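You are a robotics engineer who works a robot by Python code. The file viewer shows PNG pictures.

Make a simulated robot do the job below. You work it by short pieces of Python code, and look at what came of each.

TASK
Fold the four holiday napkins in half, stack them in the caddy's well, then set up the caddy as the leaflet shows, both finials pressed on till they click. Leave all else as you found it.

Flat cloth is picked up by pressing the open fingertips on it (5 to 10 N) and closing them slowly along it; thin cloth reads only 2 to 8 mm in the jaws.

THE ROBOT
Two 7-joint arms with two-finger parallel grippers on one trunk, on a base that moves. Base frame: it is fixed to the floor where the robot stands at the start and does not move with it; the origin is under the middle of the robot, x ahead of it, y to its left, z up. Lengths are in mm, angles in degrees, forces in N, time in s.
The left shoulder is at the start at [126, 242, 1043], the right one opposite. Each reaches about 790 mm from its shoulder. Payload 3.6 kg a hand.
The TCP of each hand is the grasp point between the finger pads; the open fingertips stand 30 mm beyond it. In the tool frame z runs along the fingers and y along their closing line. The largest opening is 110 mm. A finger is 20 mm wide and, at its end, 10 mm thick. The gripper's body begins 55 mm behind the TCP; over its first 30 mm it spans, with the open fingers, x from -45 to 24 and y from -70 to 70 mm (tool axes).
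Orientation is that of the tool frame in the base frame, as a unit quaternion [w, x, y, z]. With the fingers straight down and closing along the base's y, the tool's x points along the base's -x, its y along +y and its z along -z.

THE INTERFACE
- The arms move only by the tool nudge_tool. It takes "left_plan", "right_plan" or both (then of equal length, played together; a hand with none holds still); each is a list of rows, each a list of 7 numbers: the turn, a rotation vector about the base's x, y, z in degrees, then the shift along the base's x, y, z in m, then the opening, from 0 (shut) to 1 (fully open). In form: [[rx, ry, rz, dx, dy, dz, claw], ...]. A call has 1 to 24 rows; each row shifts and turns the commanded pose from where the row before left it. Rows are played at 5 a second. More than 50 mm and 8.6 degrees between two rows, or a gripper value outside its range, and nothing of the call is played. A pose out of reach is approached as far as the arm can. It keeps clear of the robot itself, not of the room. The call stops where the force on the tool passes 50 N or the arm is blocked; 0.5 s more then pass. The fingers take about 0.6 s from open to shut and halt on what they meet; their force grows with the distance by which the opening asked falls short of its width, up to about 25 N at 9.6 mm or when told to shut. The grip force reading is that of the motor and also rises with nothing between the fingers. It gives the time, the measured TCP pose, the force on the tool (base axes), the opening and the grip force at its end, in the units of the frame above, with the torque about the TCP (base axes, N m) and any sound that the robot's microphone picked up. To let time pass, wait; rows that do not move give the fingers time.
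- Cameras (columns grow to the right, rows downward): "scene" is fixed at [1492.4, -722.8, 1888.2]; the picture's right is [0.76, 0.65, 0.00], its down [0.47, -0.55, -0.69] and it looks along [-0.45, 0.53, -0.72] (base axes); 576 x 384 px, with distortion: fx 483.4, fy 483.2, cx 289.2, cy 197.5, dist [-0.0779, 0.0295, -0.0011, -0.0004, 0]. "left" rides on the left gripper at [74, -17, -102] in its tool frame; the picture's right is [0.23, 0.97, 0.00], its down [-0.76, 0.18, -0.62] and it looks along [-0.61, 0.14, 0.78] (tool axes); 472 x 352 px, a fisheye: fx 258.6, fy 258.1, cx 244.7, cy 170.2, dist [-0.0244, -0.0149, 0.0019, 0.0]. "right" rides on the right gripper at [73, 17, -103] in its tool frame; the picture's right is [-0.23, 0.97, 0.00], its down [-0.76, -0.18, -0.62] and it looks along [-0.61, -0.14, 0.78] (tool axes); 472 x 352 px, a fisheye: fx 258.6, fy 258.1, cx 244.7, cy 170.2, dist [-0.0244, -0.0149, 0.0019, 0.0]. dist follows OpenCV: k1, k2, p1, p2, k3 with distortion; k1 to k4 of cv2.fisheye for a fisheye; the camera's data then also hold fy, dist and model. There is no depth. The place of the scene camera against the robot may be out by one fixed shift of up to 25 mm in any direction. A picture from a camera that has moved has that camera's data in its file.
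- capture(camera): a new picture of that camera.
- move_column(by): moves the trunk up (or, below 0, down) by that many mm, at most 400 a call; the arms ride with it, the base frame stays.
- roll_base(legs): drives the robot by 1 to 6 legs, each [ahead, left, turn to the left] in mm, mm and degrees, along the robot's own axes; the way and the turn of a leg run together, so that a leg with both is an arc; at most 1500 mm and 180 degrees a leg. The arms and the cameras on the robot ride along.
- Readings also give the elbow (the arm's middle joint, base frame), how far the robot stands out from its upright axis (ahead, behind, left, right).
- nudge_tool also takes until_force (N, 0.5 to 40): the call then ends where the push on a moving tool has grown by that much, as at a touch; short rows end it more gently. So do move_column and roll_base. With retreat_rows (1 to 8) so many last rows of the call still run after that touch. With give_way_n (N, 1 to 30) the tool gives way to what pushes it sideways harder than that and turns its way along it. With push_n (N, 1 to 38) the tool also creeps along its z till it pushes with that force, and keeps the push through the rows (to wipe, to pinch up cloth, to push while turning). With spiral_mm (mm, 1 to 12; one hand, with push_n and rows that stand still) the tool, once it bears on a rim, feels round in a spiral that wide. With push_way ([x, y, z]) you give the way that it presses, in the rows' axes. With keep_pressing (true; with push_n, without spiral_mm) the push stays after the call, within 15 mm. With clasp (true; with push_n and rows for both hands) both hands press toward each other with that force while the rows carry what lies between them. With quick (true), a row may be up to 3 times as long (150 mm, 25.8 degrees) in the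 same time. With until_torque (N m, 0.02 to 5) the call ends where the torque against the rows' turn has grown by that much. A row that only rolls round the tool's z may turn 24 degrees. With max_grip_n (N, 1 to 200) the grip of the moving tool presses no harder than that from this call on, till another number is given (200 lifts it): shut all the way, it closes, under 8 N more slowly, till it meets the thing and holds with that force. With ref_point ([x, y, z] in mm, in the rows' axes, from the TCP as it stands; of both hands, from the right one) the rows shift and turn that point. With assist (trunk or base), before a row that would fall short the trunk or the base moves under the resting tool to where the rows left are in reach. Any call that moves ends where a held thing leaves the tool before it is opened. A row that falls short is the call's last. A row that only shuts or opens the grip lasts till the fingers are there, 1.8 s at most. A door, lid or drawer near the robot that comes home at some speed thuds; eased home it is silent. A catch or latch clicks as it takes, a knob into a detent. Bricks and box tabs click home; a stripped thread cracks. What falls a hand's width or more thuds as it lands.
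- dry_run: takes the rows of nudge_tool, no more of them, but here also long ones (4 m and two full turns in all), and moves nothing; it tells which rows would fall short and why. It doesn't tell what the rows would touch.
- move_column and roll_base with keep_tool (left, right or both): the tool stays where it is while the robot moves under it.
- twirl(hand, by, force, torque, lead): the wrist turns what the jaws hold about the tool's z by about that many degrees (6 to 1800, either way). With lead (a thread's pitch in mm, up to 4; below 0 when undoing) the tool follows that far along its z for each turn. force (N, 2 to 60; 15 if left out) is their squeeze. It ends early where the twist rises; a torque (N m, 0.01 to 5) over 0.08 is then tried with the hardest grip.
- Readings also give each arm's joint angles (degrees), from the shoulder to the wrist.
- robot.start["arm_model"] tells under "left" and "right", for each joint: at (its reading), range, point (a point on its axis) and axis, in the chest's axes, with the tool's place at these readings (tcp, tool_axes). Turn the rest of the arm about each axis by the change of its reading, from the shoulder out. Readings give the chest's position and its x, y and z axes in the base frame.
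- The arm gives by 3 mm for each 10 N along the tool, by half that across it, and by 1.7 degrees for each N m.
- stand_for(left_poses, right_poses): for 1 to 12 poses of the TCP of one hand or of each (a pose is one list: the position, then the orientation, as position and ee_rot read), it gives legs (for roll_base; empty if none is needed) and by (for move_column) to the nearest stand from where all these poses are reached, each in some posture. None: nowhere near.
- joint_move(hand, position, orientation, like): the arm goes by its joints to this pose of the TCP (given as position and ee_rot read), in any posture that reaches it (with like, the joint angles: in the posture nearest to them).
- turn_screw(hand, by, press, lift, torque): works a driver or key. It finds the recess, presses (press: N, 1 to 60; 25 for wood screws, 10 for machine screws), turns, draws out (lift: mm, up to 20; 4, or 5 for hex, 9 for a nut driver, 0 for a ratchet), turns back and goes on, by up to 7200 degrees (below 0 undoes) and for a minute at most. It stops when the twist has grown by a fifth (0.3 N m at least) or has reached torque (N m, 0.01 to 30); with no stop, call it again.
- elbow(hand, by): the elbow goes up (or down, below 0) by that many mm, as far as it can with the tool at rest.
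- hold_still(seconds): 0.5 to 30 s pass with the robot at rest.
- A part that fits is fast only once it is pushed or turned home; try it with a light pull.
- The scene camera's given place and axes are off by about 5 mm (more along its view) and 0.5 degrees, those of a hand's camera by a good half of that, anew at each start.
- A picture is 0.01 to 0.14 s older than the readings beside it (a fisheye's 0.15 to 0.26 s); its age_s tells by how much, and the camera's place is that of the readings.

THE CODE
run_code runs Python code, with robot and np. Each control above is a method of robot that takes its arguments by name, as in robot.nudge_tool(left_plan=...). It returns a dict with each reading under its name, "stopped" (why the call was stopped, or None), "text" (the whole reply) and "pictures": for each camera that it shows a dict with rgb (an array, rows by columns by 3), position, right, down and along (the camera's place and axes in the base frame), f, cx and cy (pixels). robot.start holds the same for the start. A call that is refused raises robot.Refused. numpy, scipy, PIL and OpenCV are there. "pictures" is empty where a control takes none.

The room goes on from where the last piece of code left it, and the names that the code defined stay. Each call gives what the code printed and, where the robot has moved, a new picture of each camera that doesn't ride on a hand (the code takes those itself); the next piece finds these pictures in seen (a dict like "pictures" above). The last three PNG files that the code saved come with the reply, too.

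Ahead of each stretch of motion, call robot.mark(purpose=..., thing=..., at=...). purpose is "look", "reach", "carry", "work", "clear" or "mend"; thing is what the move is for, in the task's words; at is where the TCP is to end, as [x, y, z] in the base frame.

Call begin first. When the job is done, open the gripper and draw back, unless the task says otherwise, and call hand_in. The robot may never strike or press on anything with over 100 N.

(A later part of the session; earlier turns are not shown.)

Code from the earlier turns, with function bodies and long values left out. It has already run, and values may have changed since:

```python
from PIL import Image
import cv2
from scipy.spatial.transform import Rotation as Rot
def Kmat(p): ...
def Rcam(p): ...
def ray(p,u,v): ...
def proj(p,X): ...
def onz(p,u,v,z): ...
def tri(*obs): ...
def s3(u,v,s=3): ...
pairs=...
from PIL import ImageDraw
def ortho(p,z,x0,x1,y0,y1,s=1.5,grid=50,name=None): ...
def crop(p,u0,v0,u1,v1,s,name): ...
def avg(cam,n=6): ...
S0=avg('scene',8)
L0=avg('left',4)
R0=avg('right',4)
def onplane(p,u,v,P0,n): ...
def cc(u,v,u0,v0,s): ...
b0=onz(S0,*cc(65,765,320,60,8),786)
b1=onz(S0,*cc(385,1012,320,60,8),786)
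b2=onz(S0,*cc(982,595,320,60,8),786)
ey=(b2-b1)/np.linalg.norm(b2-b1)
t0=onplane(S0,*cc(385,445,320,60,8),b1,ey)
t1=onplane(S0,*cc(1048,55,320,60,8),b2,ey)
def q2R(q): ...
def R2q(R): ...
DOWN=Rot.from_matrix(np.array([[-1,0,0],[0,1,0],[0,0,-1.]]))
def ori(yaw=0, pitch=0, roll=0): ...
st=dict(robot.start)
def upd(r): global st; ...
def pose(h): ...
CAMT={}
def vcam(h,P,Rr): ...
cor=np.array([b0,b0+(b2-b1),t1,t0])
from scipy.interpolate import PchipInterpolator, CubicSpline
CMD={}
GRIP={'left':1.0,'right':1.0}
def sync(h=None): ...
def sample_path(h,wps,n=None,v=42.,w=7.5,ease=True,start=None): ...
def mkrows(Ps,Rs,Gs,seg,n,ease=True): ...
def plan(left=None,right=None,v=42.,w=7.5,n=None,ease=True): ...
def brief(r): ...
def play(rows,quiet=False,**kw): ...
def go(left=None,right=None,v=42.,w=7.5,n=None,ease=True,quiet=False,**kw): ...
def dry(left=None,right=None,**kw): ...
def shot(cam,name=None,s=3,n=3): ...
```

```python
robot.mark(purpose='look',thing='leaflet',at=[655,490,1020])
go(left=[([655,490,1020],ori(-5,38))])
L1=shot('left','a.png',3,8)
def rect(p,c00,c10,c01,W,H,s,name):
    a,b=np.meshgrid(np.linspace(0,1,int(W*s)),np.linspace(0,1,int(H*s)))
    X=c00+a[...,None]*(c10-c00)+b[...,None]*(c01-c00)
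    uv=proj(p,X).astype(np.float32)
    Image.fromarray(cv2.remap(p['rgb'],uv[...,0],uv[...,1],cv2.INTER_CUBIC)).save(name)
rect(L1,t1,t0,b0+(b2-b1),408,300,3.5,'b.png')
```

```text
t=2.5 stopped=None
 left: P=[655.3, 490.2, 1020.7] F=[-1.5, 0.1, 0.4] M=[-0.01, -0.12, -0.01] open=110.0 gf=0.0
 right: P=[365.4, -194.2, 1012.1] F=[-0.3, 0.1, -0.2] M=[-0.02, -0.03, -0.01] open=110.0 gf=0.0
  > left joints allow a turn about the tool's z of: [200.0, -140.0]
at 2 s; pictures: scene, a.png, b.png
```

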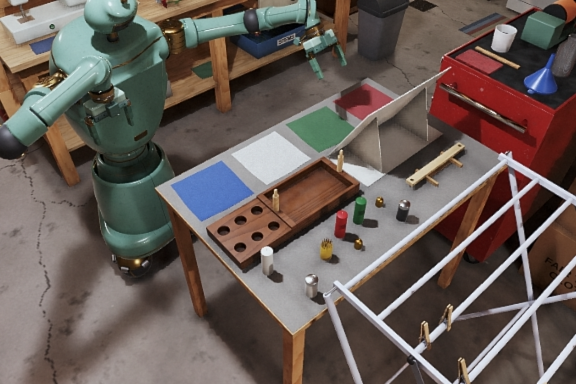

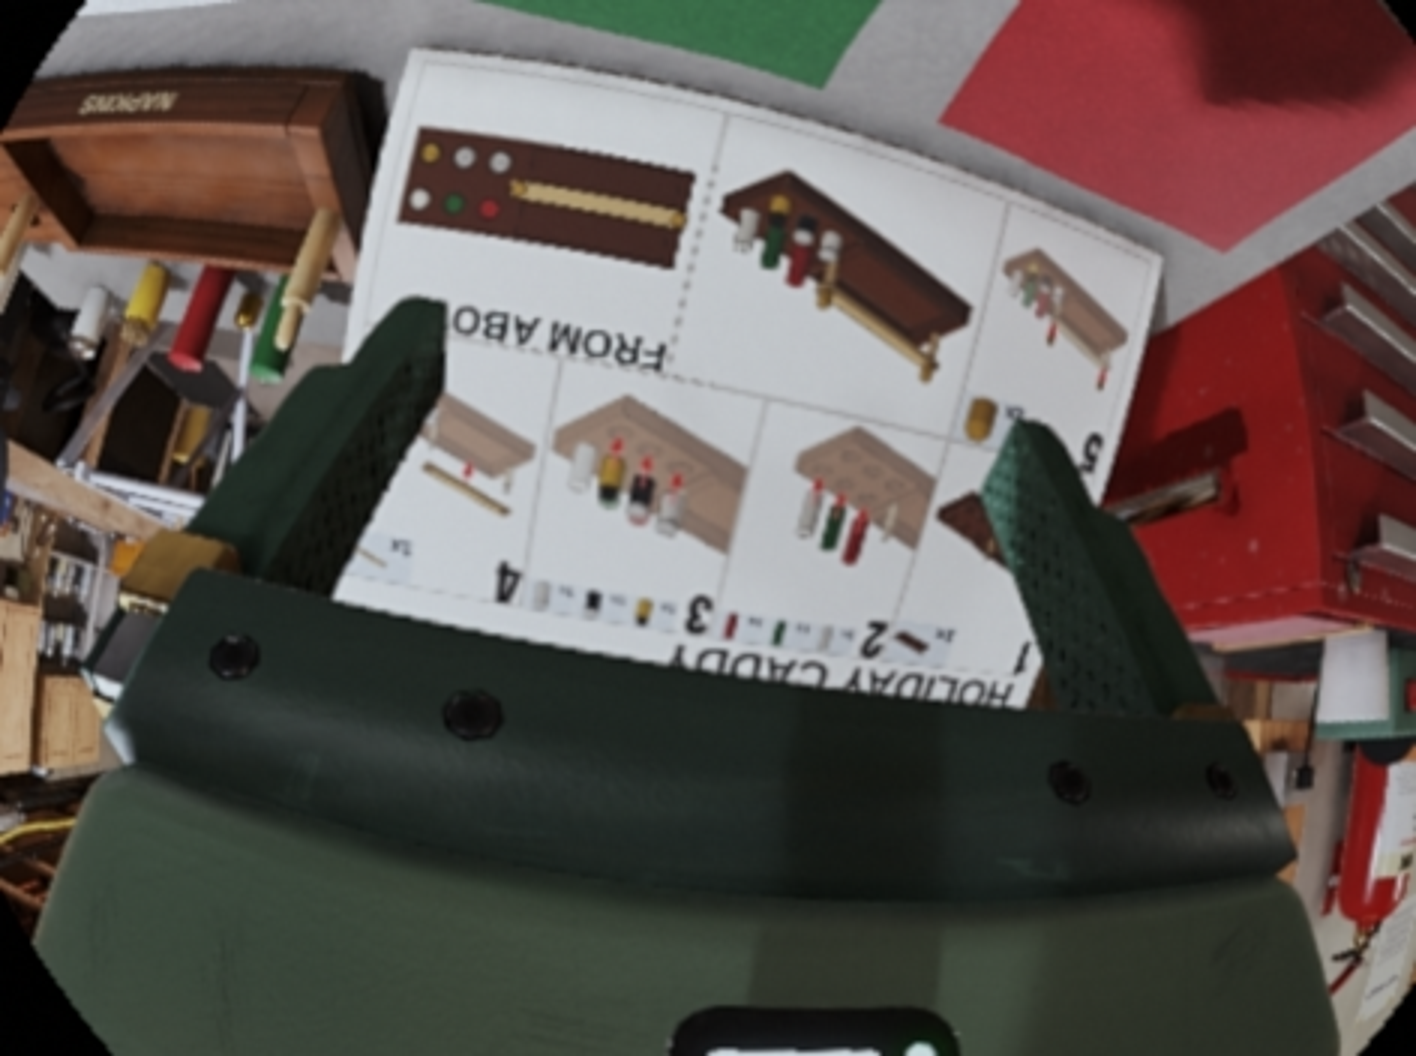

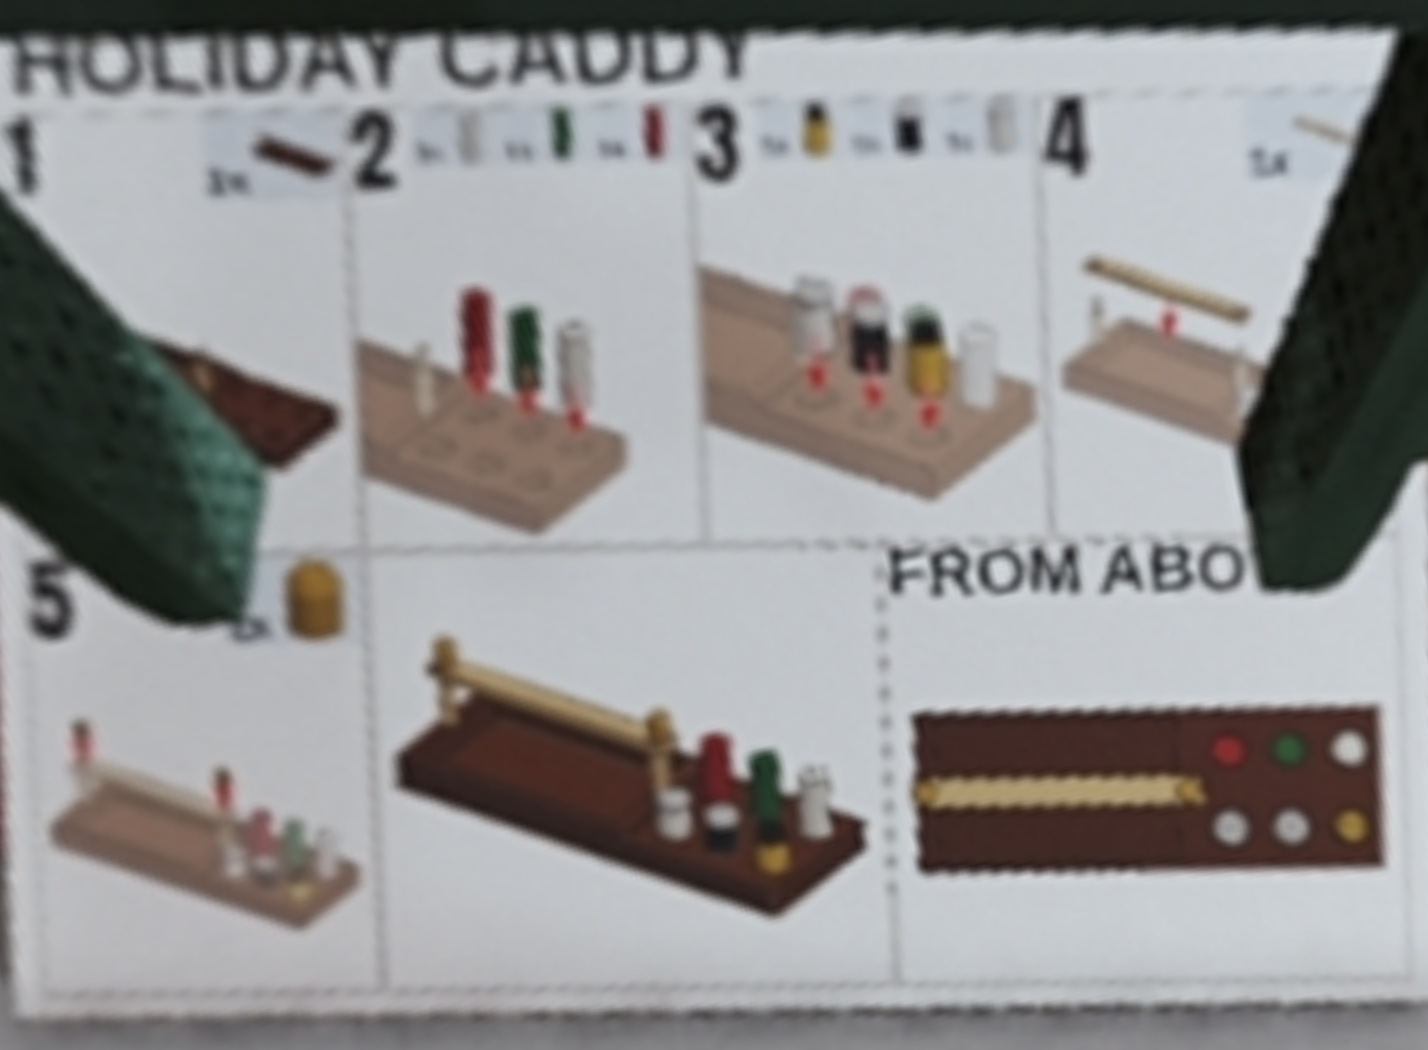

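```python
sb=lambda u,v: cc(u,v,195,140,8)
print('post L top',tri((S0,*sb(1172,82)),(L1,*s3(284,343))))
print('post L base',tri((S0,*sb(1157,250)),(L1,*s3(323,213))))
print('caddy near-left top',tri((S0,*sb(1025,132)),(L1,*s3(322,127))))
print('well near-left top',tri((S0,*sb(1012,163)),(L1,*s3(288,135))))
print('well near-right top',tri((S0,*sb(550,437)),(L1,*s3(2,142))))
print('red top',tri((S0,*sb(1178,592)),(L1,*s3(186,362))))
print('green top',tri((S0,*sb(1328,485)),(L1,*s3(265,375))))
print('red nap',onz(L1,*s3(940,121),786),onz(L1,*s3(1225,252),786),'green',onz(L1,*s3(823,88),786))
print('leaflet corner',tri((S0,*cc(65,765,320,60,8)),(L1,*s3(412,48))))
for nm,uv in dict(badge=(422,408),belly=(400,455),chestfront=(440,250),skirt_top=(455,505),waist=(420,470),skirt_bot=(470,735)).items():
    print(nm,onplane(S0,*s3(*uv),[0,0,0],[0,1,0]))
print('bin',onz(S0,*s3(1130,182),0),onz(S0,*s3(1075,160),0),'cart wheel',onz(S0,*s3(1415,790),0),'bench leg',onz(S0,*s3(1020,175),0),onz(S0,*s3(670,338),0),onz(S0,*s3(220,558),0))
print('cart corner',tri((S0,*s3(1332,168)),(L1,*s3(1355,600))))
print('table leg',onz(S0,*s3(603,950),0))
crop(S0,0,0,290,300,4,'a.png')
```

```text
post L top (array([874.8, 252.5, 913.8]), [3.5, 3.5])
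post L base (array([877.4, 245.5, 830.2]), [0.9, 0.9])
caddy near-left top (array([795. , 272.5, 828.9]), [5.2, 5.2])
well near-left top (array([802. , 250.9, 829.7]), [2.8, 2.8])
well near-right top (array([767. ,   8.8, 832.5]), [2.6, 2.6])
red top (array([1017.7,   64.3,  880.2]), [2.6, 2.6])
green top (array([1027.9,  142.9,  879.6]), [3.3, 3.3])
red nap [792.9 570.1 786. ] [818.6 760.1 786. ] green [788.7 512.6 786. ]
leaflet corner (array([779.1, 316.6, 793.3]), [0.6, 0.6])
badge [129.7   0.  734.6]
belly [ 33.5   0.  602.7]
chestfront [ 263.6    0.  1023.2]
skirt_top [145.8   0.  577. ]
waist [ 77.5   0.  600.5]
skirt_bot [-21.9   0.  -57.3]
bin [-117.2 2172.     0. ] [-283.9 2170.7    0. ] cart wheel [1271.8  894.7    0. ] bench leg [-346.1 2017.3    0. ] [-517.7  963.2    0. ] [-670.6  -64.1    0. ]
cart corner (array([870.6, 908.3, 960.5]), [5.0, 5.0])
table leg [ 489.6 -149.6    0. ]
at 2 s; pictures: a.png
```

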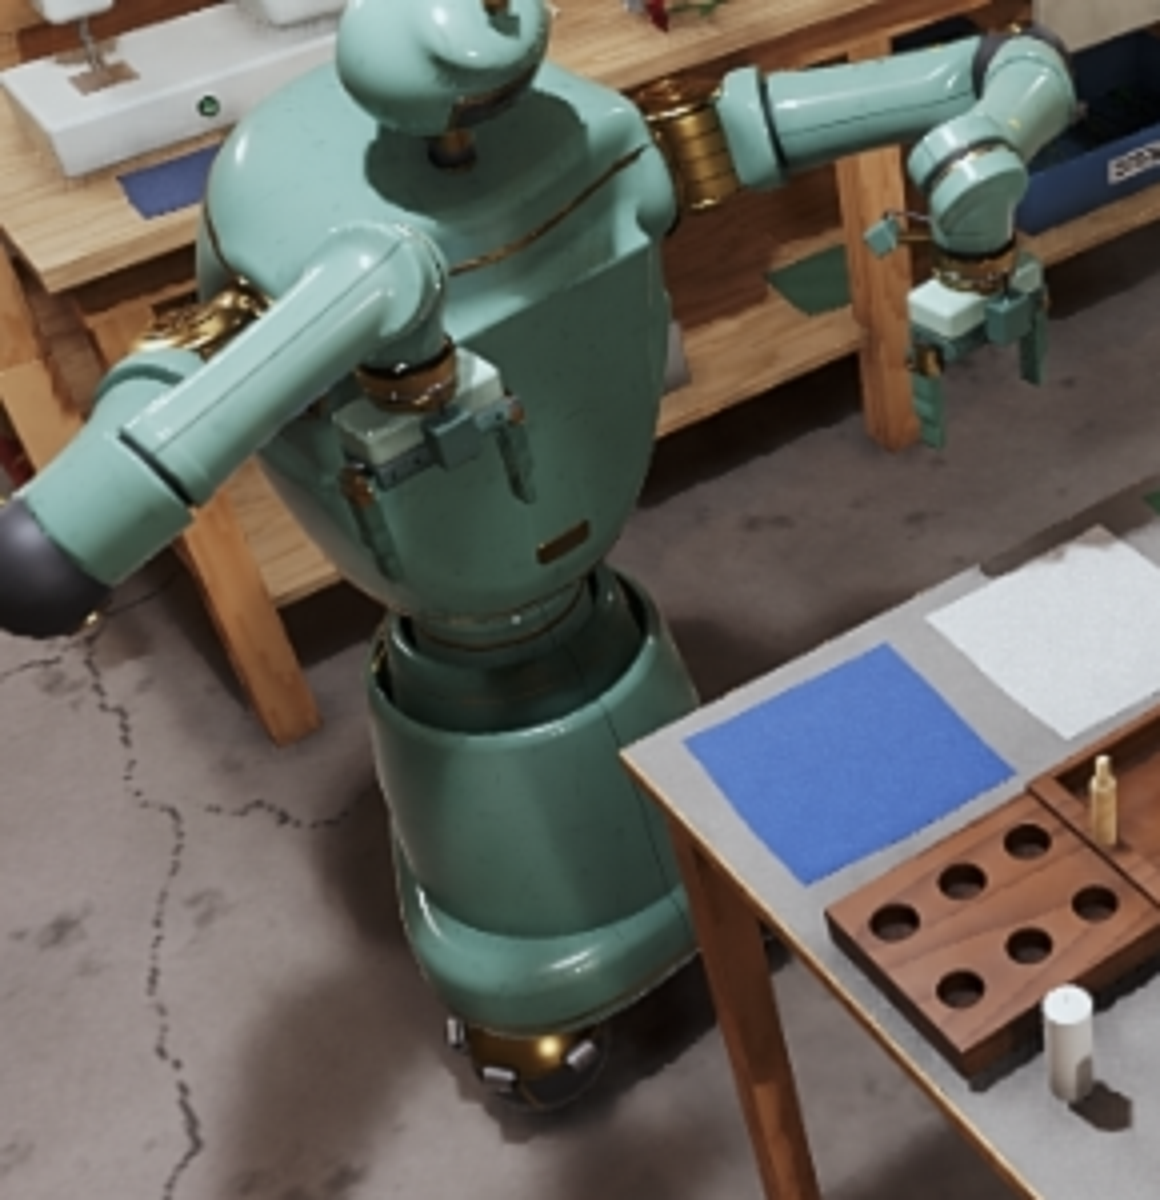

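```python
def longrow(h,P,Rr,frm=None,g=0.4):
    P0,R0_=frm or CMD[h]
    return [float(x) for x in list((Rr*R0_.inv()).as_rotvec(degrees=True))+list((np.array(P)-P0)/1000)+[g]]
def drylong(left=None,right=None):
    kw={}
    for h,w in(('left',left),('right',right)):
        if w:
            rows=[];f=None
            for P,Rr in w: rows.append(longrow(h,P,Rr,f)); f=(np.array(P,float),Rr)
            kw[h+'_plan']=rows
    return robot.dry_run(**kw)['text']
for f,l in [(400,0),(430,0),(430,150),(430,-150),(460,250),(430,290),(640,0),(680,0),(700,0),(660,80)]:
    t=drylong([([f,l+65,930],ori(-90)),([f,l+65,816],ori(-90))],[([f,l-65,930],ori(90)),([f,l-65,816],ori(90))])
    print(f,l,t)
```

```text
400 0 right hand would fall short: row 1, 2 (row 1: joint 7 at its end (1 is at the shoulder); short by 66.0 mm and 39.0 degrees; another posture of the arm reaches the last pose; with assist the robot looks for a place from which the rows are in reach)
430 0 right hand would fall short: row 1, 2 (row 1: joint 7 at its end (1 is at the shoulder); short by 76.0 mm and 43.0 degrees; another posture of the arm reaches the last pose; with assist the robot looks for a place from which the rows are in reach)
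430 150 right hand would fall short: row 1, 2 (row 1: joint 7 at its end (1 is at the shoulder); short by 107.0 mm and 33.0 degrees; another posture of the arm reaches the last pose; with assist the robot looks for a place from which the rows are in reach)
430 -150 right hand would fall short: row 1, 2 (row 1: joint 7 at its end (1 is at the shoulder); short by 65.0 mm and 55.0 degrees; another posture of the arm reaches the last pose; with assist the robot looks for a place from which the rows are in reach)
460 250 right hand would fall short: row 1, 2 (row 1: joint 7 at its end (1 is at the shoulder); short by 154.0 mm and 35.0 degrees; another posture of the arm reaches the last pose; with assist the robot looks for a place from which the rows are in reach)
430 290 right hand would fall short: row 1, 2 (row 1: joint 7 at its end (1 is at the shoulder); short by 150.0 mm and 32.0 degrees; no clear posture reaches the last pose from here; it does with the base 71.0 mm ahead and 71.0 to the left; it does with the tool turned by [11.0, 11.0, 0.0] degrees about the base axes; with assist the robot looks for a place from which the rows are in reach)
640 0 right hand would fall short: row 1, 2 (row 1: joint 7 at its end (1 is at the shoulder); short by 200.0 mm and 57.0 degrees; another posture of the arm reaches the last pose; with assist the robot looks for a place from which the rows are in reach)
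680 0 right hand would fall short: row 1, 2 (row 1: joint 7 at its end (1 is at the shoulder); short by 229.0 mm and 60.0 degrees; another posture of the arm reaches the last pose; with assist the robot looks for a place from which the rows are in reach)
700 0 right hand would fall short: row 1, 2 (row 1: joint 7 at its end (1 is at the shoulder); short by 245.0 mm and 61.0 degrees; another posture of the arm reaches the last pose; with assist the robot looks for a place from which the rows are in reach)
660 80 right hand would fall short: row 1, 2 (row 1: joint 7 at its end (1 is at the shoulder); short by 229.0 mm and 56.0 degrees; another posture of the arm reaches the last pose; with assist the robot looks for a place from which the rows are in reach)
at 2 s; pictures: scene
```

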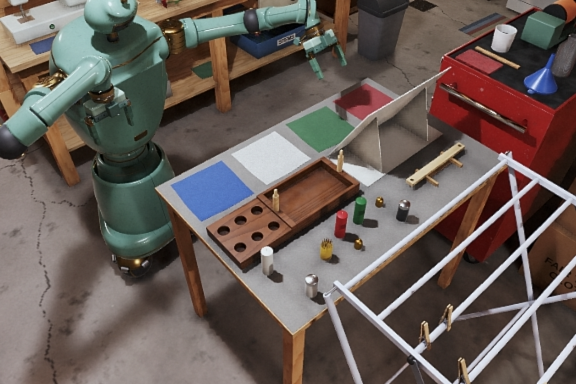

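```python
from scipy.optimize import least_squares
AM=robot.start['arm_model']
def chest():
    return np.array(st['chest position'],float), np.array(st['chest axes'],float).T
def fk(h,q,ch=None):
    m=AM[h]; C,A=ch or chest()
    Rm=np.eye(3); t=np.zeros(3); pts=[]
    for i in range(7):
        p=np.array(m['point'][i]); a=np.array(m['axis'][i]); a=a/np.linalg.norm(a)
        pts.append(Rm@p+t)
        Ri=cv2.Rodrigues(a*np.radians(q[i]-m['at'][i]))[0]
        t=t+Rm@(p-Ri@p); Rm=Rm@Ri
    P=Rm@np.array(m['tcp'])+t; T=Rm@np.array(m['tool_axes']).T
    return C+A@P, A@T, np.array([C+A@p for p in pts])
for h in('left','right'):
    P,T,pts=fk(h,st[h+'_joint angles']); print(h,st[h+'_joint angles'],P,pose(h)[0],np.degrees((Rot.from_matrix(T)*pose(h)[1].inv()).magnitude()),pts[3],st[h+'_elbow'])
print(st['chest position'],st['chest axes'])
def ik(h,P,Rr,q0,ch=None,wq=0.02):
    rg=np.array(AM[h]['range']); Rt=Rr.as_matrix()
    def f(q):
        p,T,_=fk(h,q,ch); return np.r_[p-P,200*cv2.Rodrigues(T@Rt.T)[0].ravel(),wq*(q-q0)]
    s=least_squares(f,np.clip(q0,rg[:,0]+1,rg[:,1]-1),bounds=(rg[:,0],rg[:,1]),max_nfev=60)
    return s.x,np.linalg.norm(s.fun[:6])
rng=np.random.default_rng(0)
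def allik(h,P,Rr,n=25,ch=None):
    rg=np.array(AM[h]['range']); out=[]
    for _ in range(n):
        q0=rng.uniform(rg[:,0],rg[:,1]); q0[:4]=np.array([115,50,-75,100])+rng.normal(0,20,4)
        q,e=ik(h,np.array(P,float),Rr,q0,ch)
        if e<1: out.append(q)
    return sorted(out,key=lambda q:(np.sign(q[5]),q[4]))
for P,y in(([430,-65,816],90),([660,-65,840],90),([430,-65,816],-90)):
    print(P,y)
    for q in allik('right',P,ori(y),14): print('  ',q,fk('right',q)[2][3])
print(robot.dry_run(right_plan=[[0,0,0,0,0,0,1]])['text'])
```

```text
left [103.3, 66.0, -59.2, 78.2, 106.8, -93.7, 32.7] [ 654.2  491.5 1021.1] [ 655.3  490.2 1020.7] 0.10990464189237337 [ 276.3  516.8 1047.4] [276.8, 515.8, 1047.9]
right [122.8, 51.0, -69.5, 133.7, -109.1, 133.7, -140.3] [ 364.3 -193.9 1012.7] [ 365.4 -194.2 1012.1] 0.04000184906453526 [ 332.8 -466.8 1111.1] [333.0, -466.9, 1110.9]
[107.5, 0.2, 1048.7] [[0.9546, 0.0, -0.2979], [0.0, 1.0, -0.0001], [0.2979, 0.0001, 0.9546]]
[430, -65, 816] 90
   [ 110.5   25.6 -100.5  119.4  117.3  -96.7   33.1] [ 419.6 -350.3 1054. ]
   [108.5  25.9 -98.5 119.4 117.5 -99.2  34.1] [ 419.2 -351.7 1045. ]
   [ 100.4   26.4  -90.1  119.4  118.6 -109.9   38.5] [ 416.2 -354.2 1008. ]
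   [  72.2   19.5  -60.6  119.4  140.5 -164.    69.5] [ 381.7 -321.6  880.8]
   [  84.    24.2  -73.   119.4 -155.7  134.6  129.7] [ 401.2 -343.9  933.8]
   [  87.6   25.1  -76.7  119.4 -149.6  128.6  134.7] [ 405.5 -348.   949.9]
   [ 154.    -4.9 -147.   119.4  -52.1   31.9  150.5] [ 355.8 -198.9 1251.7]
[660, -65, 840] 90
   [ 100.8    6.8  -78.7   53.3  117.1 -116.    -5.9] [ 437.7 -249.8 1013.2]
   [ 100.8    6.8  -78.8   53.3  117.2 -115.9   -5.9] [ 437.7 -249.9 1013.4]
   [ 102.1    7.   -81.7   53.3  118.8 -113.9   -6.8] [ 438.2 -250.8 1019.1]
   [ 119.6    3.4 -121.5   53.3  145.1  -88.2  -21.9] [ 434.9 -235.1 1095. ]
   [  93.4    4.1  -61.6   53.3 -164.   128.4   86.6] [ 433.1 -238.2  981.4]
   [ 111.2    6.7 -101.7   53.3 -111.1  100.3  104.6] [ 438.8 -249.7 1058.4]
   [ 113.8    6.  -107.6   53.3 -103.8   96.5  105.7] [ 438.1 -246.7 1069.8]
   [ 123.2    0.7 -131.1   53.2  -74.5   83.1  105.5] [ 431.4 -223.4 1110.5]
   [ 124.4   -0.3 -134.3   53.2  -70.4   81.6  104.9] [ 430.  -218.8 1115.2]
   [ 125.4   -1.4 -137.4   53.3  -66.3   80.1  104.2] [ 428.5 -214.2 1119.7]
   [ 128.3   -5.1 -147.    53.3  -53.7   76.2  101.2] [ 423.5 -198.1 1131.1]
   [ 86.   -1.9 -41.3  53.3 164.  143.1  69.5] [ 423.7 -212.1  950.2]
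[430, -65, 816] -90
   [ 106.6   26.1  -96.5  119.4  117.7 -101.7 -144.9] [ 418.8 -352.7 1036.2]
   [  77.5   21.9  -66.2  119.4  130.2 -147.7 -122.4] [ 391.5 -333.4  904.5]
   [ 152.3   -2.4 -145.1  119.4  139.3  -34.6  172. ] [ 362.5 -211.6 1246.4]
   [ 152.3   -2.4 -145.1  119.4  139.3  -34.6  172. ] [ 362.5 -211.6 1246.3]
   [ 152.3   -2.4 -145.1  119.4  139.3  -34.6  172. ] [ 362.6 -211.6 1246.3]
   [  98.6   26.4  -88.2  119.4 -134.6  112.4  -34. ] [ 415.1 -354.   999.8]
   [ 112.3   25.2 -102.5  119.4 -119.4   94.2  -24.5] [ 419.7 -348.7 1062.8]
   [ 115.2   24.6 -105.4  119.4 -116.5   90.5  -22.9] [ 419.6 -345.7 1075.8]
   [ 124.5   21.4 -115.2  119.4 -106.5   78.   -18.7] [ 416.3 -330.7 1120.2]
   [ 154.    -4.9 -147.   119.4  -52.1   31.9  -29.6] [ 355.8 -198.9 1251.7]
every row is in reach
at 2 s; pictures: scene
```

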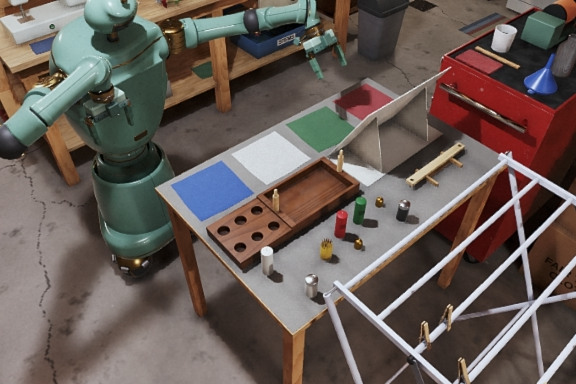

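```python
def ik_elb(h,P,Rr,q0,ez,ch=None):
    rg=np.array(AM[h]['range']); Rt=Rr.as_matrix()
    def f(q):
        p,T,pts=fk(h,q,ch); return np.r_[p-P,200*cv2.Rodrigues(T@Rt.T)[0].ravel(),0.02*(pts[3][2]-ez)]
    s=least_squares(f,np.clip(q0,rg[:,0]+1,rg[:,1]-1),bounds=(rg[:,0],rg[:,1]),max_nfev=80)
    return s.x,round(np.linalg.norm(s.fun[:6]),1)
for h,sg,q0 in(('left',1,[110,30,-90,110,120,-100,120]),('right',-1,[110,30,-90,110,120,-100,30])):
    for f,l,z in [(430,0,816),(430,0,930),(430,200,816),(430,-200,816),(660,0,840),(660,0,930)]:
        print(h,f,l,z,ik_elb(h,np.array([f,l+sg*65,z]),ori(-90*sg),np.array(q0,float),1050))
# napkin corners by colour from the scene and from the left camera
for k,(a,b,c) in pairs.items():
    print(k,onz(S0,*s3(*a),786)[:2],onz(L0,*s3(*b),786)[:2],onz(R0,*s3(*c),786)[:2] if c else '')
print(onz(S0,*s3(761,579),786))
ortho(S0,828,680,1000,-260,330,2.6,name='a.png')
```

```text
left 430 0 816 (array([109.6,  25.6, -99.6, 119.4, 117.4, -97.8,  33.6]), np.float64(0.0))
left 430 0 930 (array([ 107.2,   24.5,  -74.9,  117.9,  144. , -129.8,   51.1]), np.float64(0.0))
left 430 200 816 (array([ 112.3,   64.6, -103.6,  130. ,  115.7,  -98. ,    5.3]), np.float64(0.0))
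left 430 -200 816 (array([109.5, -11.6, -99. ,  83.9, 122.7, -97. ,  34.5]), np.float64(0.0))
left 660 0 840 (array([ 109.2,    7. ,  -97.4,   53.2,  128.1, -103.2,  -11.9]), np.float64(0.0))
left 660 0 930 (array([ 106.7,    4.4,  -69.3,   50.5,  125.4, -133.5,    3.3]), np.float64(0.0))
right 430 0 816 (array([109.6,  25.7, -99.6, 119.4, 117.4, -97.8,  33.5]), np.float64(0.0))
right 430 0 930 (array([ 107.3,   24.6,  -75. ,  117.9,  144. , -129.7,   50.9]), np.float64(0.0))
right 430 200 816 (array([109.5, -11.5, -98.9,  83.9, 122.7, -97. ,  34.5]), np.float64(0.0))
right 430 -200 816 (array([ 104.9,   65.2,  -95.1,  130. ,  116.4, -102.6,    7. ]), np.float64(0.0))
right 660 0 840 (array([ 109.2,    7. ,  -97.4,   53.2,  128.1, -103.1,  -11.9]), np.float64(0.0))
right 660 0 930 (array([ 106.9,    4.6,  -69.7,   50.5,  125.6, -133.1,    3.1]), np.float64(0.0))
blue00 [ 470.8 -122.5] [ 474.2 -122.4] [ 475.2 -118.6]
blue01 [513.6  65.7] [515.7  72.7] [518.5  73.4]
blue10 [ 663.9 -166. ] [ 668.1 -164. ] 
white00 [515.3 110.4] [518.3 116.7] [522.2 115.4]
white01 [546.6 304.7] [549.2 310.9] 
white10 [708.8  78.6] [712.9  85.3] 
white11 [740.4 272.7] [742.4 279.7] 
green00 [551.2 360.7] [551.5 366.6] 
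green01 [591.1 550.3] [595.3 554.6] 
green10 [739.9 316. ] [743.1 321.6] 
red00 [593.9 594. ] [597.1 596.8] 
red01 [620.1 786.2] [624.1 783.8] 
[703.6  24.3 786. ]
at 2 s; pictures: a.png
```

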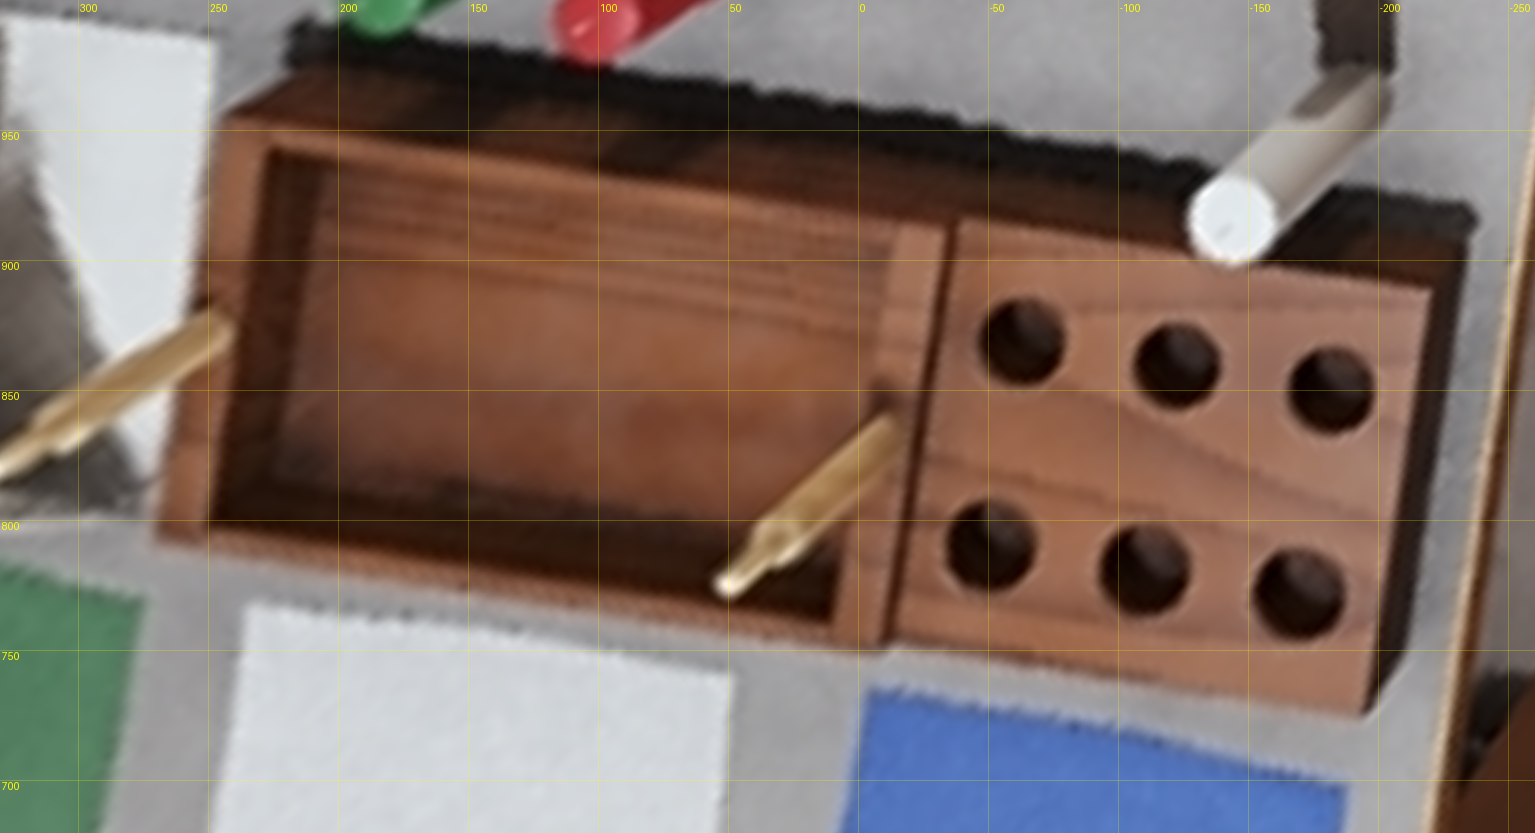

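```python
HD=-8.7
EX=np.array([np.cos(np.radians(HD)),np.sin(np.radians(HD)),0]); EY=np.array([-EX[1],EX[0],0]); EZ=np.array([0,0,1.])
def T(a,b,z): return a*EX+b*EY+z*EZ
def toT(P): P=np.asarray(P,float); return np.array([P@EX,P@EY,P[2]])
def pinchposes(c,ang,z,half=66):
    e=np.array([-np.sin(np.radians(ang)),np.cos(np.radians(ang)),0]); c=np.array([c[0],c[1],z],float)
    return (c+half*e,ori(ang-90)),(c-half*e,ori(ang+90))
pl,pr=pinchposes((591.5,-45.6),-12.3,940)
qr,e=ik_elb('right',pr[0],pr[1],np.array([110,30,-90,110,120,-100,30.]),1060); print(qr,e)
q0=np.array(st['right_joint angles'])
for s in np.linspace(0,1,11):
    P,Tm,pts=fk('right',q0+s*(qr-q0)); print(round(s,1),P,Tm[:,2].round(2),pts[5])
print(drylong([pl,pinchposes((591.5,-45.6),-12.3,816)[0]]))
```

```text
[ 109.4   24.3  -77.    86.2  138.6 -130.8   32.1] 0.0
0.0 [ 364.3 -193.9 1012.7] [ 0.  0. -1.] [ 363.8 -193.9 1202.6]
0.1 [ 350.4 -125.8 1027.5] [-0.2  0.3 -0.9] [ 387.6 -186.3 1203.6]
0.2 [ 337.6  -56.8 1076.8] [-0.4  0.6 -0.7] [ 411.3 -178.5 1202.7]
0.3 [ 355.8   -4.1 1153. ] [-0.4  0.9 -0.2] [ 434.7 -170.5 1199.7]
0.4 [ 421.4   22.1 1222.6] [-0.2  1.   0.1] [ 457.7 -162.2 1194.8]
0.5 [ 520.7   22.2 1246.9] [0.2 0.9 0.3] [ 480.1 -153.8 1188.1]
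0.6 [ 615.6    4.  1208.8] [0.6 0.8 0.1] [ 501.7 -145.2 1179.5]
0.7 [ 668.   -22.9 1124.8] [ 0.8  0.6 -0.2] [ 522.4 -136.5 1169.3]
0.8 [ 664.4  -52.1 1033.5] [ 0.6  0.4 -0.7] [ 542.  -127.7 1157.6]
0.9 [622.8 -81.7 968.9] [ 0.3  0.2 -0.9] [ 560.4 -118.9 1144.4]
1.0 [ 577.4 -110.1  940. ] [-0.  0. -1.] [ 577.5 -110.1 1129.9]
every row is in reach
at 2 s; pictures: scene
```

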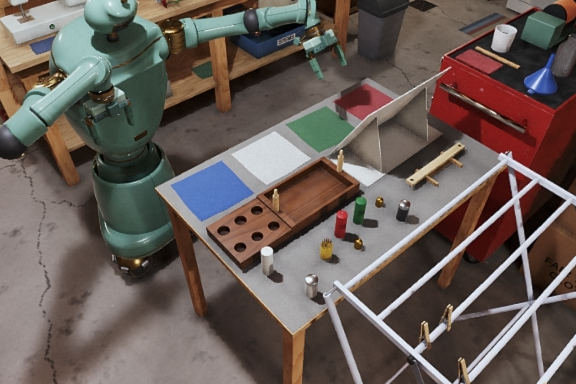

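```python
pl,pr=pinchposes((591.5,-45.6),-12.3,955,half=75)
qr,e=ik_elb('right',pr[0],pr[1],np.array([110,30,-90,110,120,-100,30.]),1060)
robot.mark(purpose='reach',thing='blue napkin',at=pr[0].tolist())
try:
    r=upd(robot.joint_move(hand='right',position=pr[0].tolist(),orientation=R2q(pr[1]),like=qr.tolist())); brief(r); sync('right'); print(st['right_joint angles'])
    R1=shot('right','a.png')
except robot.Refused as e: print('refused',e)
```

```text
t=8.6 stopped=None
 left: P=[655.5, 490.0, 1019.6] F=[-1.6, -0.4, 0.1] M=[0.04, -0.16, 0.05] open=110.0 gf=0.1
 right: P=[575.8, -118.4, 954.4] F=[0.0, -0.1, 0.0] M=[0.02, 0.01, -0.01] open=110.0 gf=0.1
[110.7, 25.5, -76.1, 86.9, 141.5, -133.2, 33.3]
at 9 s; pictures: scene, a.png
```

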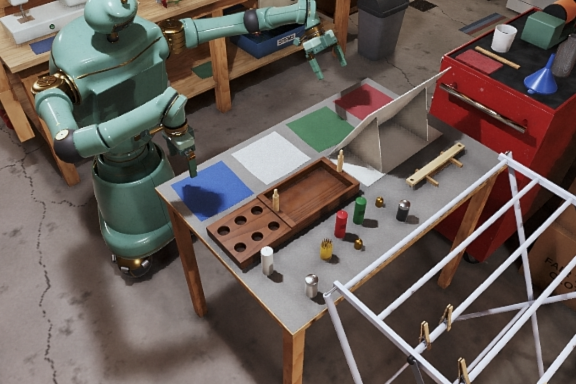

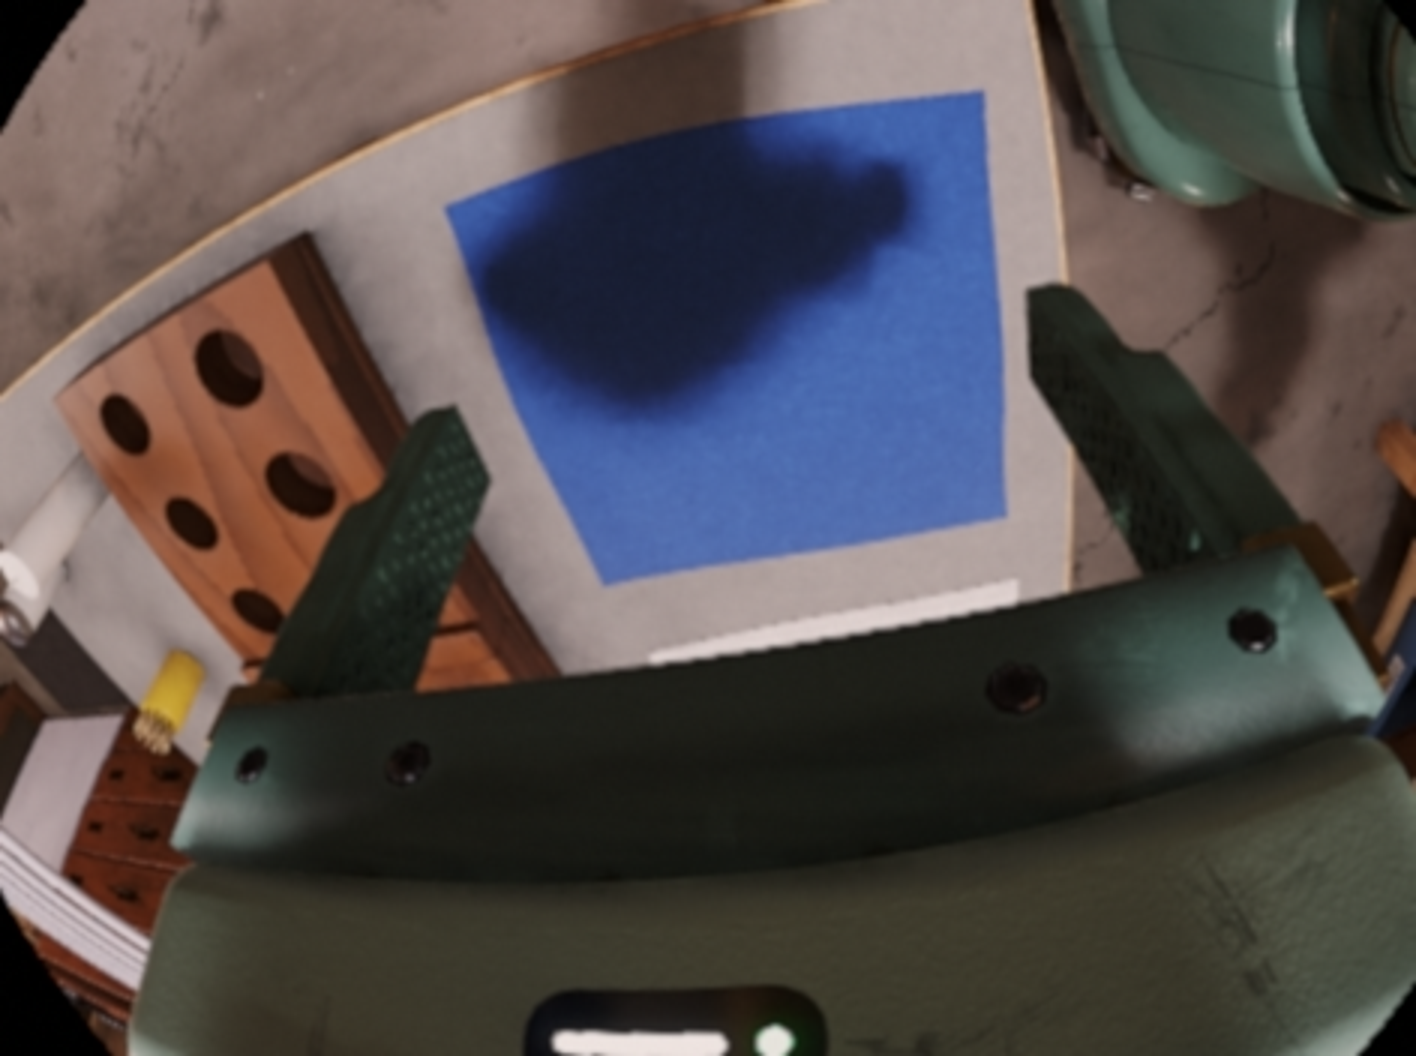

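```python
def quad(p,uvs,z=787,s=3):
    C=np.array([onz(p,*s3(u,v,s),z) for u,v in uvs]); c=C.mean(0)
    angs=[]
    for i in range(4):
        d=C[(i+1)%4]-C[i]; angs.append((np.degrees(np.arctan2(d[1],d[0]))+45)%90-45)
    print('corners',C[:,:2].round(1).tolist(),'centre',c,'ang',np.round(angs,1),'sides',[round(np.linalg.norm(C[(i+1)%4]-C[i])) for i in range(4)])
    return c,np.mean(angs)
cB,aB=quad(R1,[(445,207),(986,91),(1007,517),(605,585)])
pl,pr=pinchposes(cB,aB,955,half=75); pl2,pr2=pinchposes(cB,aB,816,half=66)
print(drylong([pl,pl2],[pr,pr2]))
```

```text
corners [[670.7, -167.9], [476.6, -123.8], [521.2, 66.2], [712.6, 23.3]] centre [595.3 -50.6 787. ] ang [-12.8 -13.2 -12.7 -12.4] sides [199, 195, 196, 196]
every row is in reach
at 9 s; pictures: scene
```

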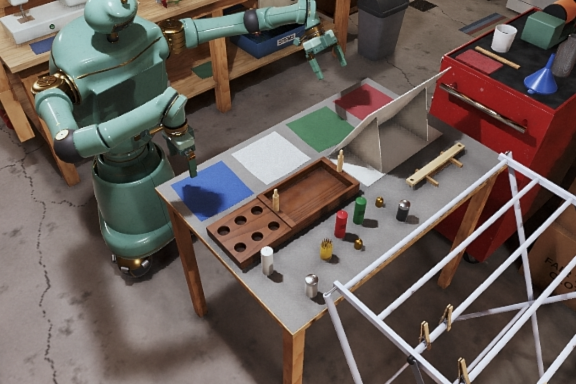

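```python
robot.mark(purpose='reach',thing='blue napkin',at=pl[0].tolist())
go(left=[([625,200,975],ori(-72,6),0.75),(pl[0],pl[1],0.6)])
L2=shot('left','a.png'); S1=shot('scene'); crop(S1,100,60,340,260,5,'b.png'); print(st['left_joint angles'])
```

```text
t=12.7 stopped=None
 left: P=[611.7, 22.4, 955.6] F=[-0.4, -0.2, 0.3] M=[0.04, -0.06, 0.0] open=66.0 gf=0.0
 right: P=[575.6, -119.1, 954.7] F=[-0.3, 0.0, -0.2] M=[0.01, -0.03, 0.0] open=110.0 gf=0.1
  > left joints allow a turn about the tool's z of: [190.0, -200.0]
[111.2, 5.4, -75.0, 63.3, 135.7, -133.4, 4.4]
at 13 s; pictures: scene, a.png, b.png
```

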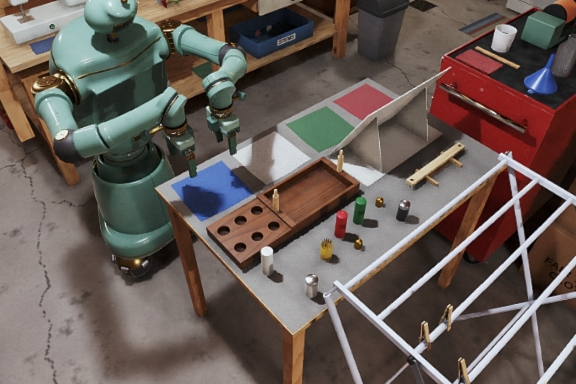

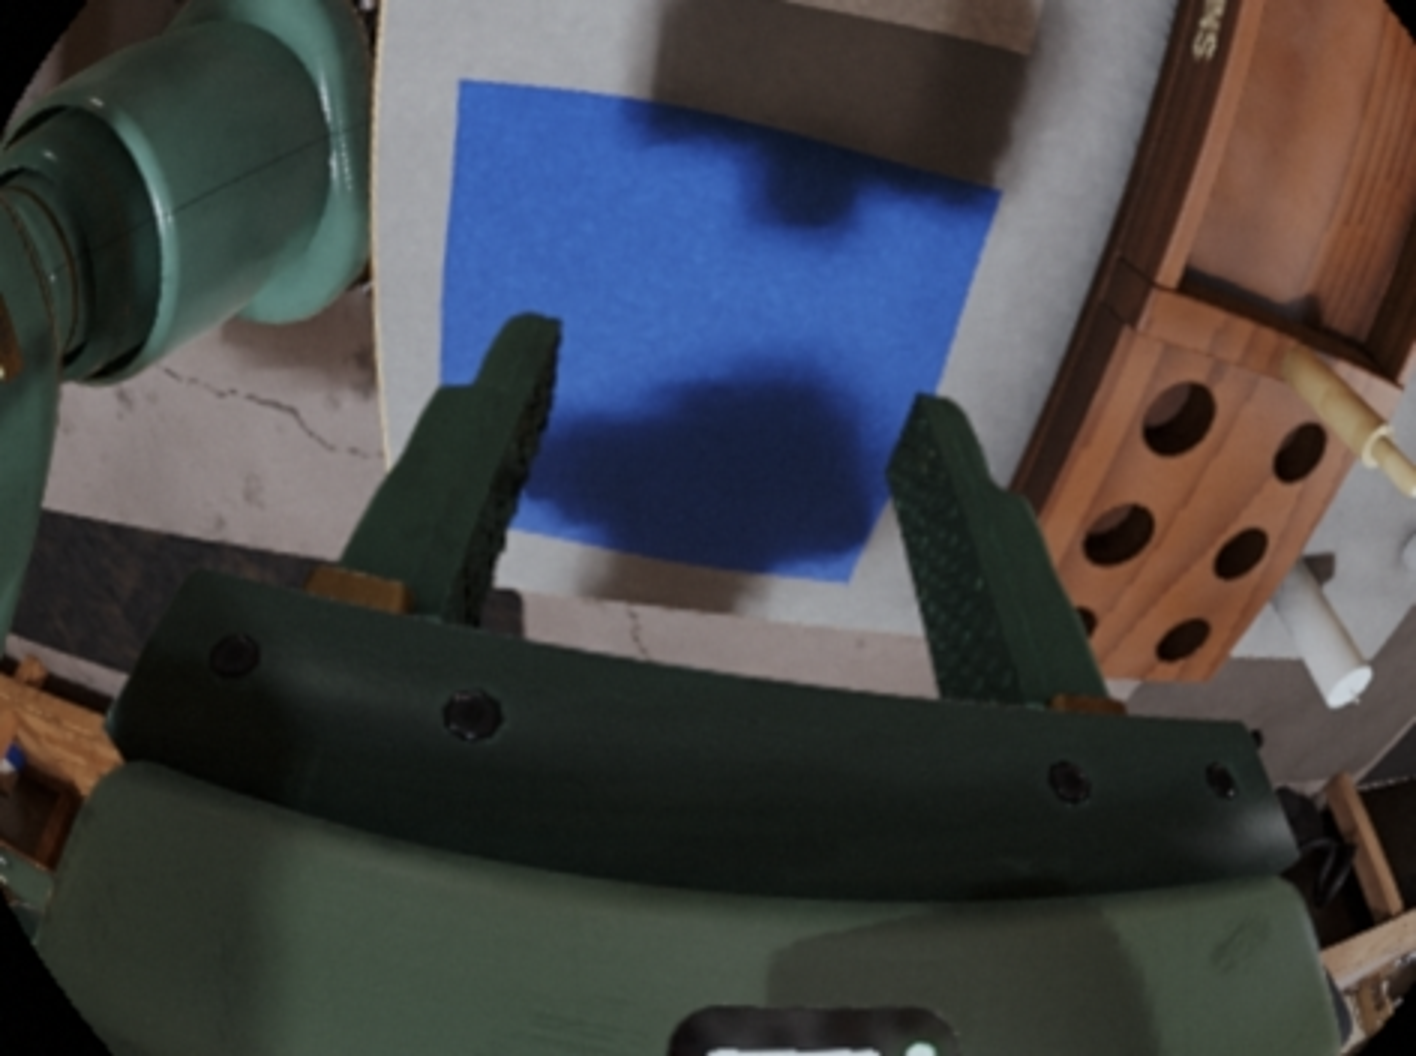

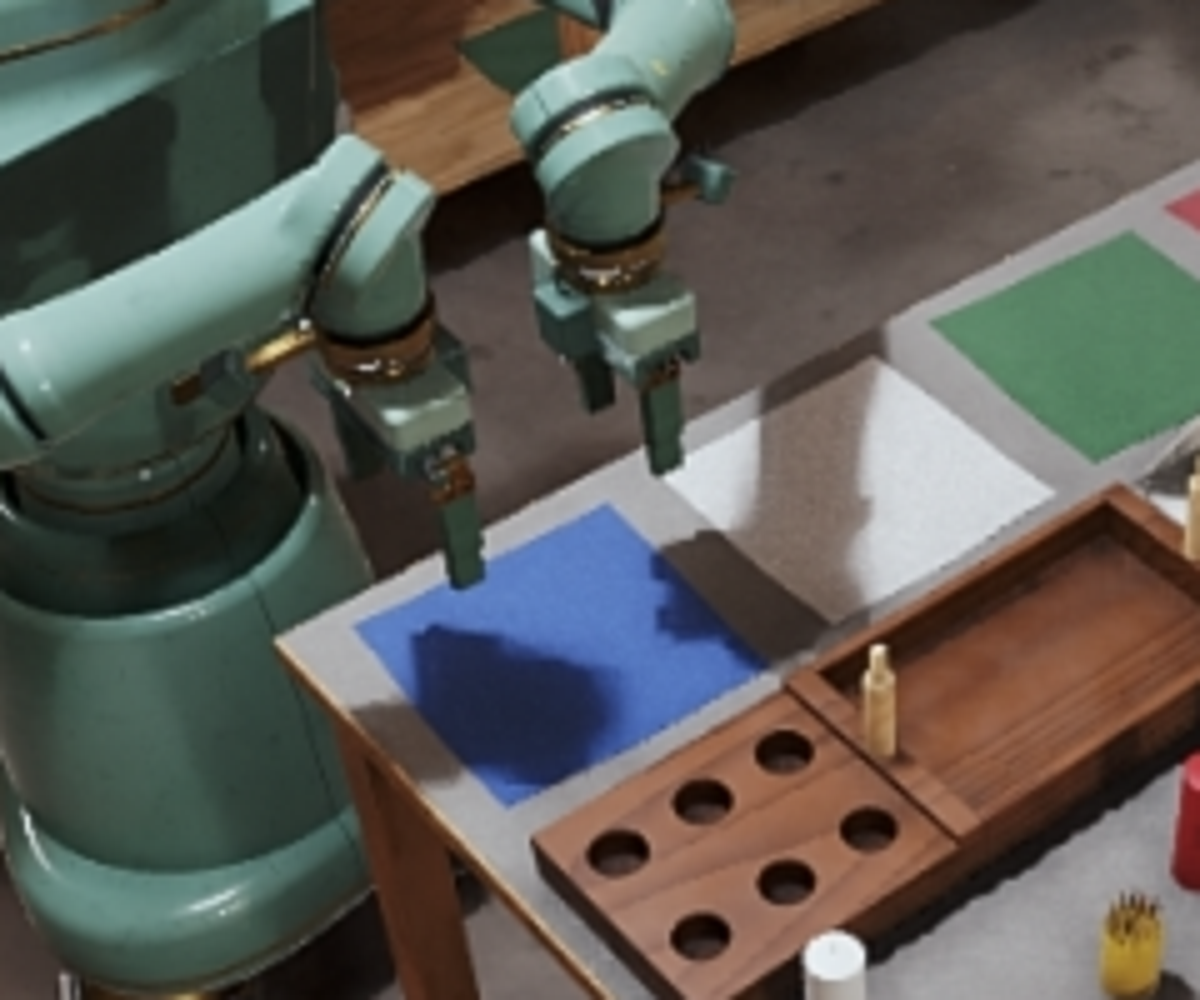

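```python
for uv in [(459,79),(1002,191),(850,582)]: print(onz(L2,*s3(*uv),787))
print(tri((L2,*s3(459,79)),(R1,*s3(1007,517))),tri((L2,*s3(1002,191)),(R1,*s3(605,585))),tri((L2,*s3(850,582)),(R1,*s3(445,207))))
def overlay(p,pts,box,s,name=None,lines=()):
    u0,v0,u1,v1=box
    im=Image.fromarray(p['rgb']).crop(box).resize(((u1-u0)*s,(v1-v0)*s),Image.BICUBIC); d=ImageDraw.Draw(im)
    f=lambda X:(proj(p,X)+.5-[u0,v0])*s
    for X in pts:
        u,v=f(X); d.line([(u-5,v),(u+5,v)],fill=(255,0,0)); d.line([(u,v-5),(u,v+5)],fill=(255,0,0))
    for ln in lines:
        d.line([tuple(x) for x in f(np.array(ln))],fill=(0,255,255))
    if name: im.save(name)
    return im
def bright(p,g=0.55):
    q=dict(p); q['rgb']=(255*(p['rgb']/255.)**g).astype(np.uint8); return q
def tips(h):
    P,Rr=pose(h); w=st[h+'_opening']/2
    return [P+Rr.apply([x,s*y,z]) for x in(-10,10) for s in(-1,1) for y,z in((w,30),(w+10,30),(w,0))]
overlay(bright(L2),tips('left'),(120,90,350,210),6,'a.png')
R1=shot('right')
overlay(bright(R1),tips('right'),(110,80,400,200),5,'b.png')
```

```text
[516.3  75.7 787. ]
[709.7  33.5 787. ]
[ 669.6 -159.9  787. ]
(array([517.4,  74.3, 780.4]), [3.4, 3.4]) (array([715.7,  30.5, 777.5]), [2.5, 2.5]) (array([ 672.4, -167.2,  780.2]), [1.4, 1.4])
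at 13 s; pictures: a.png, b.png
```

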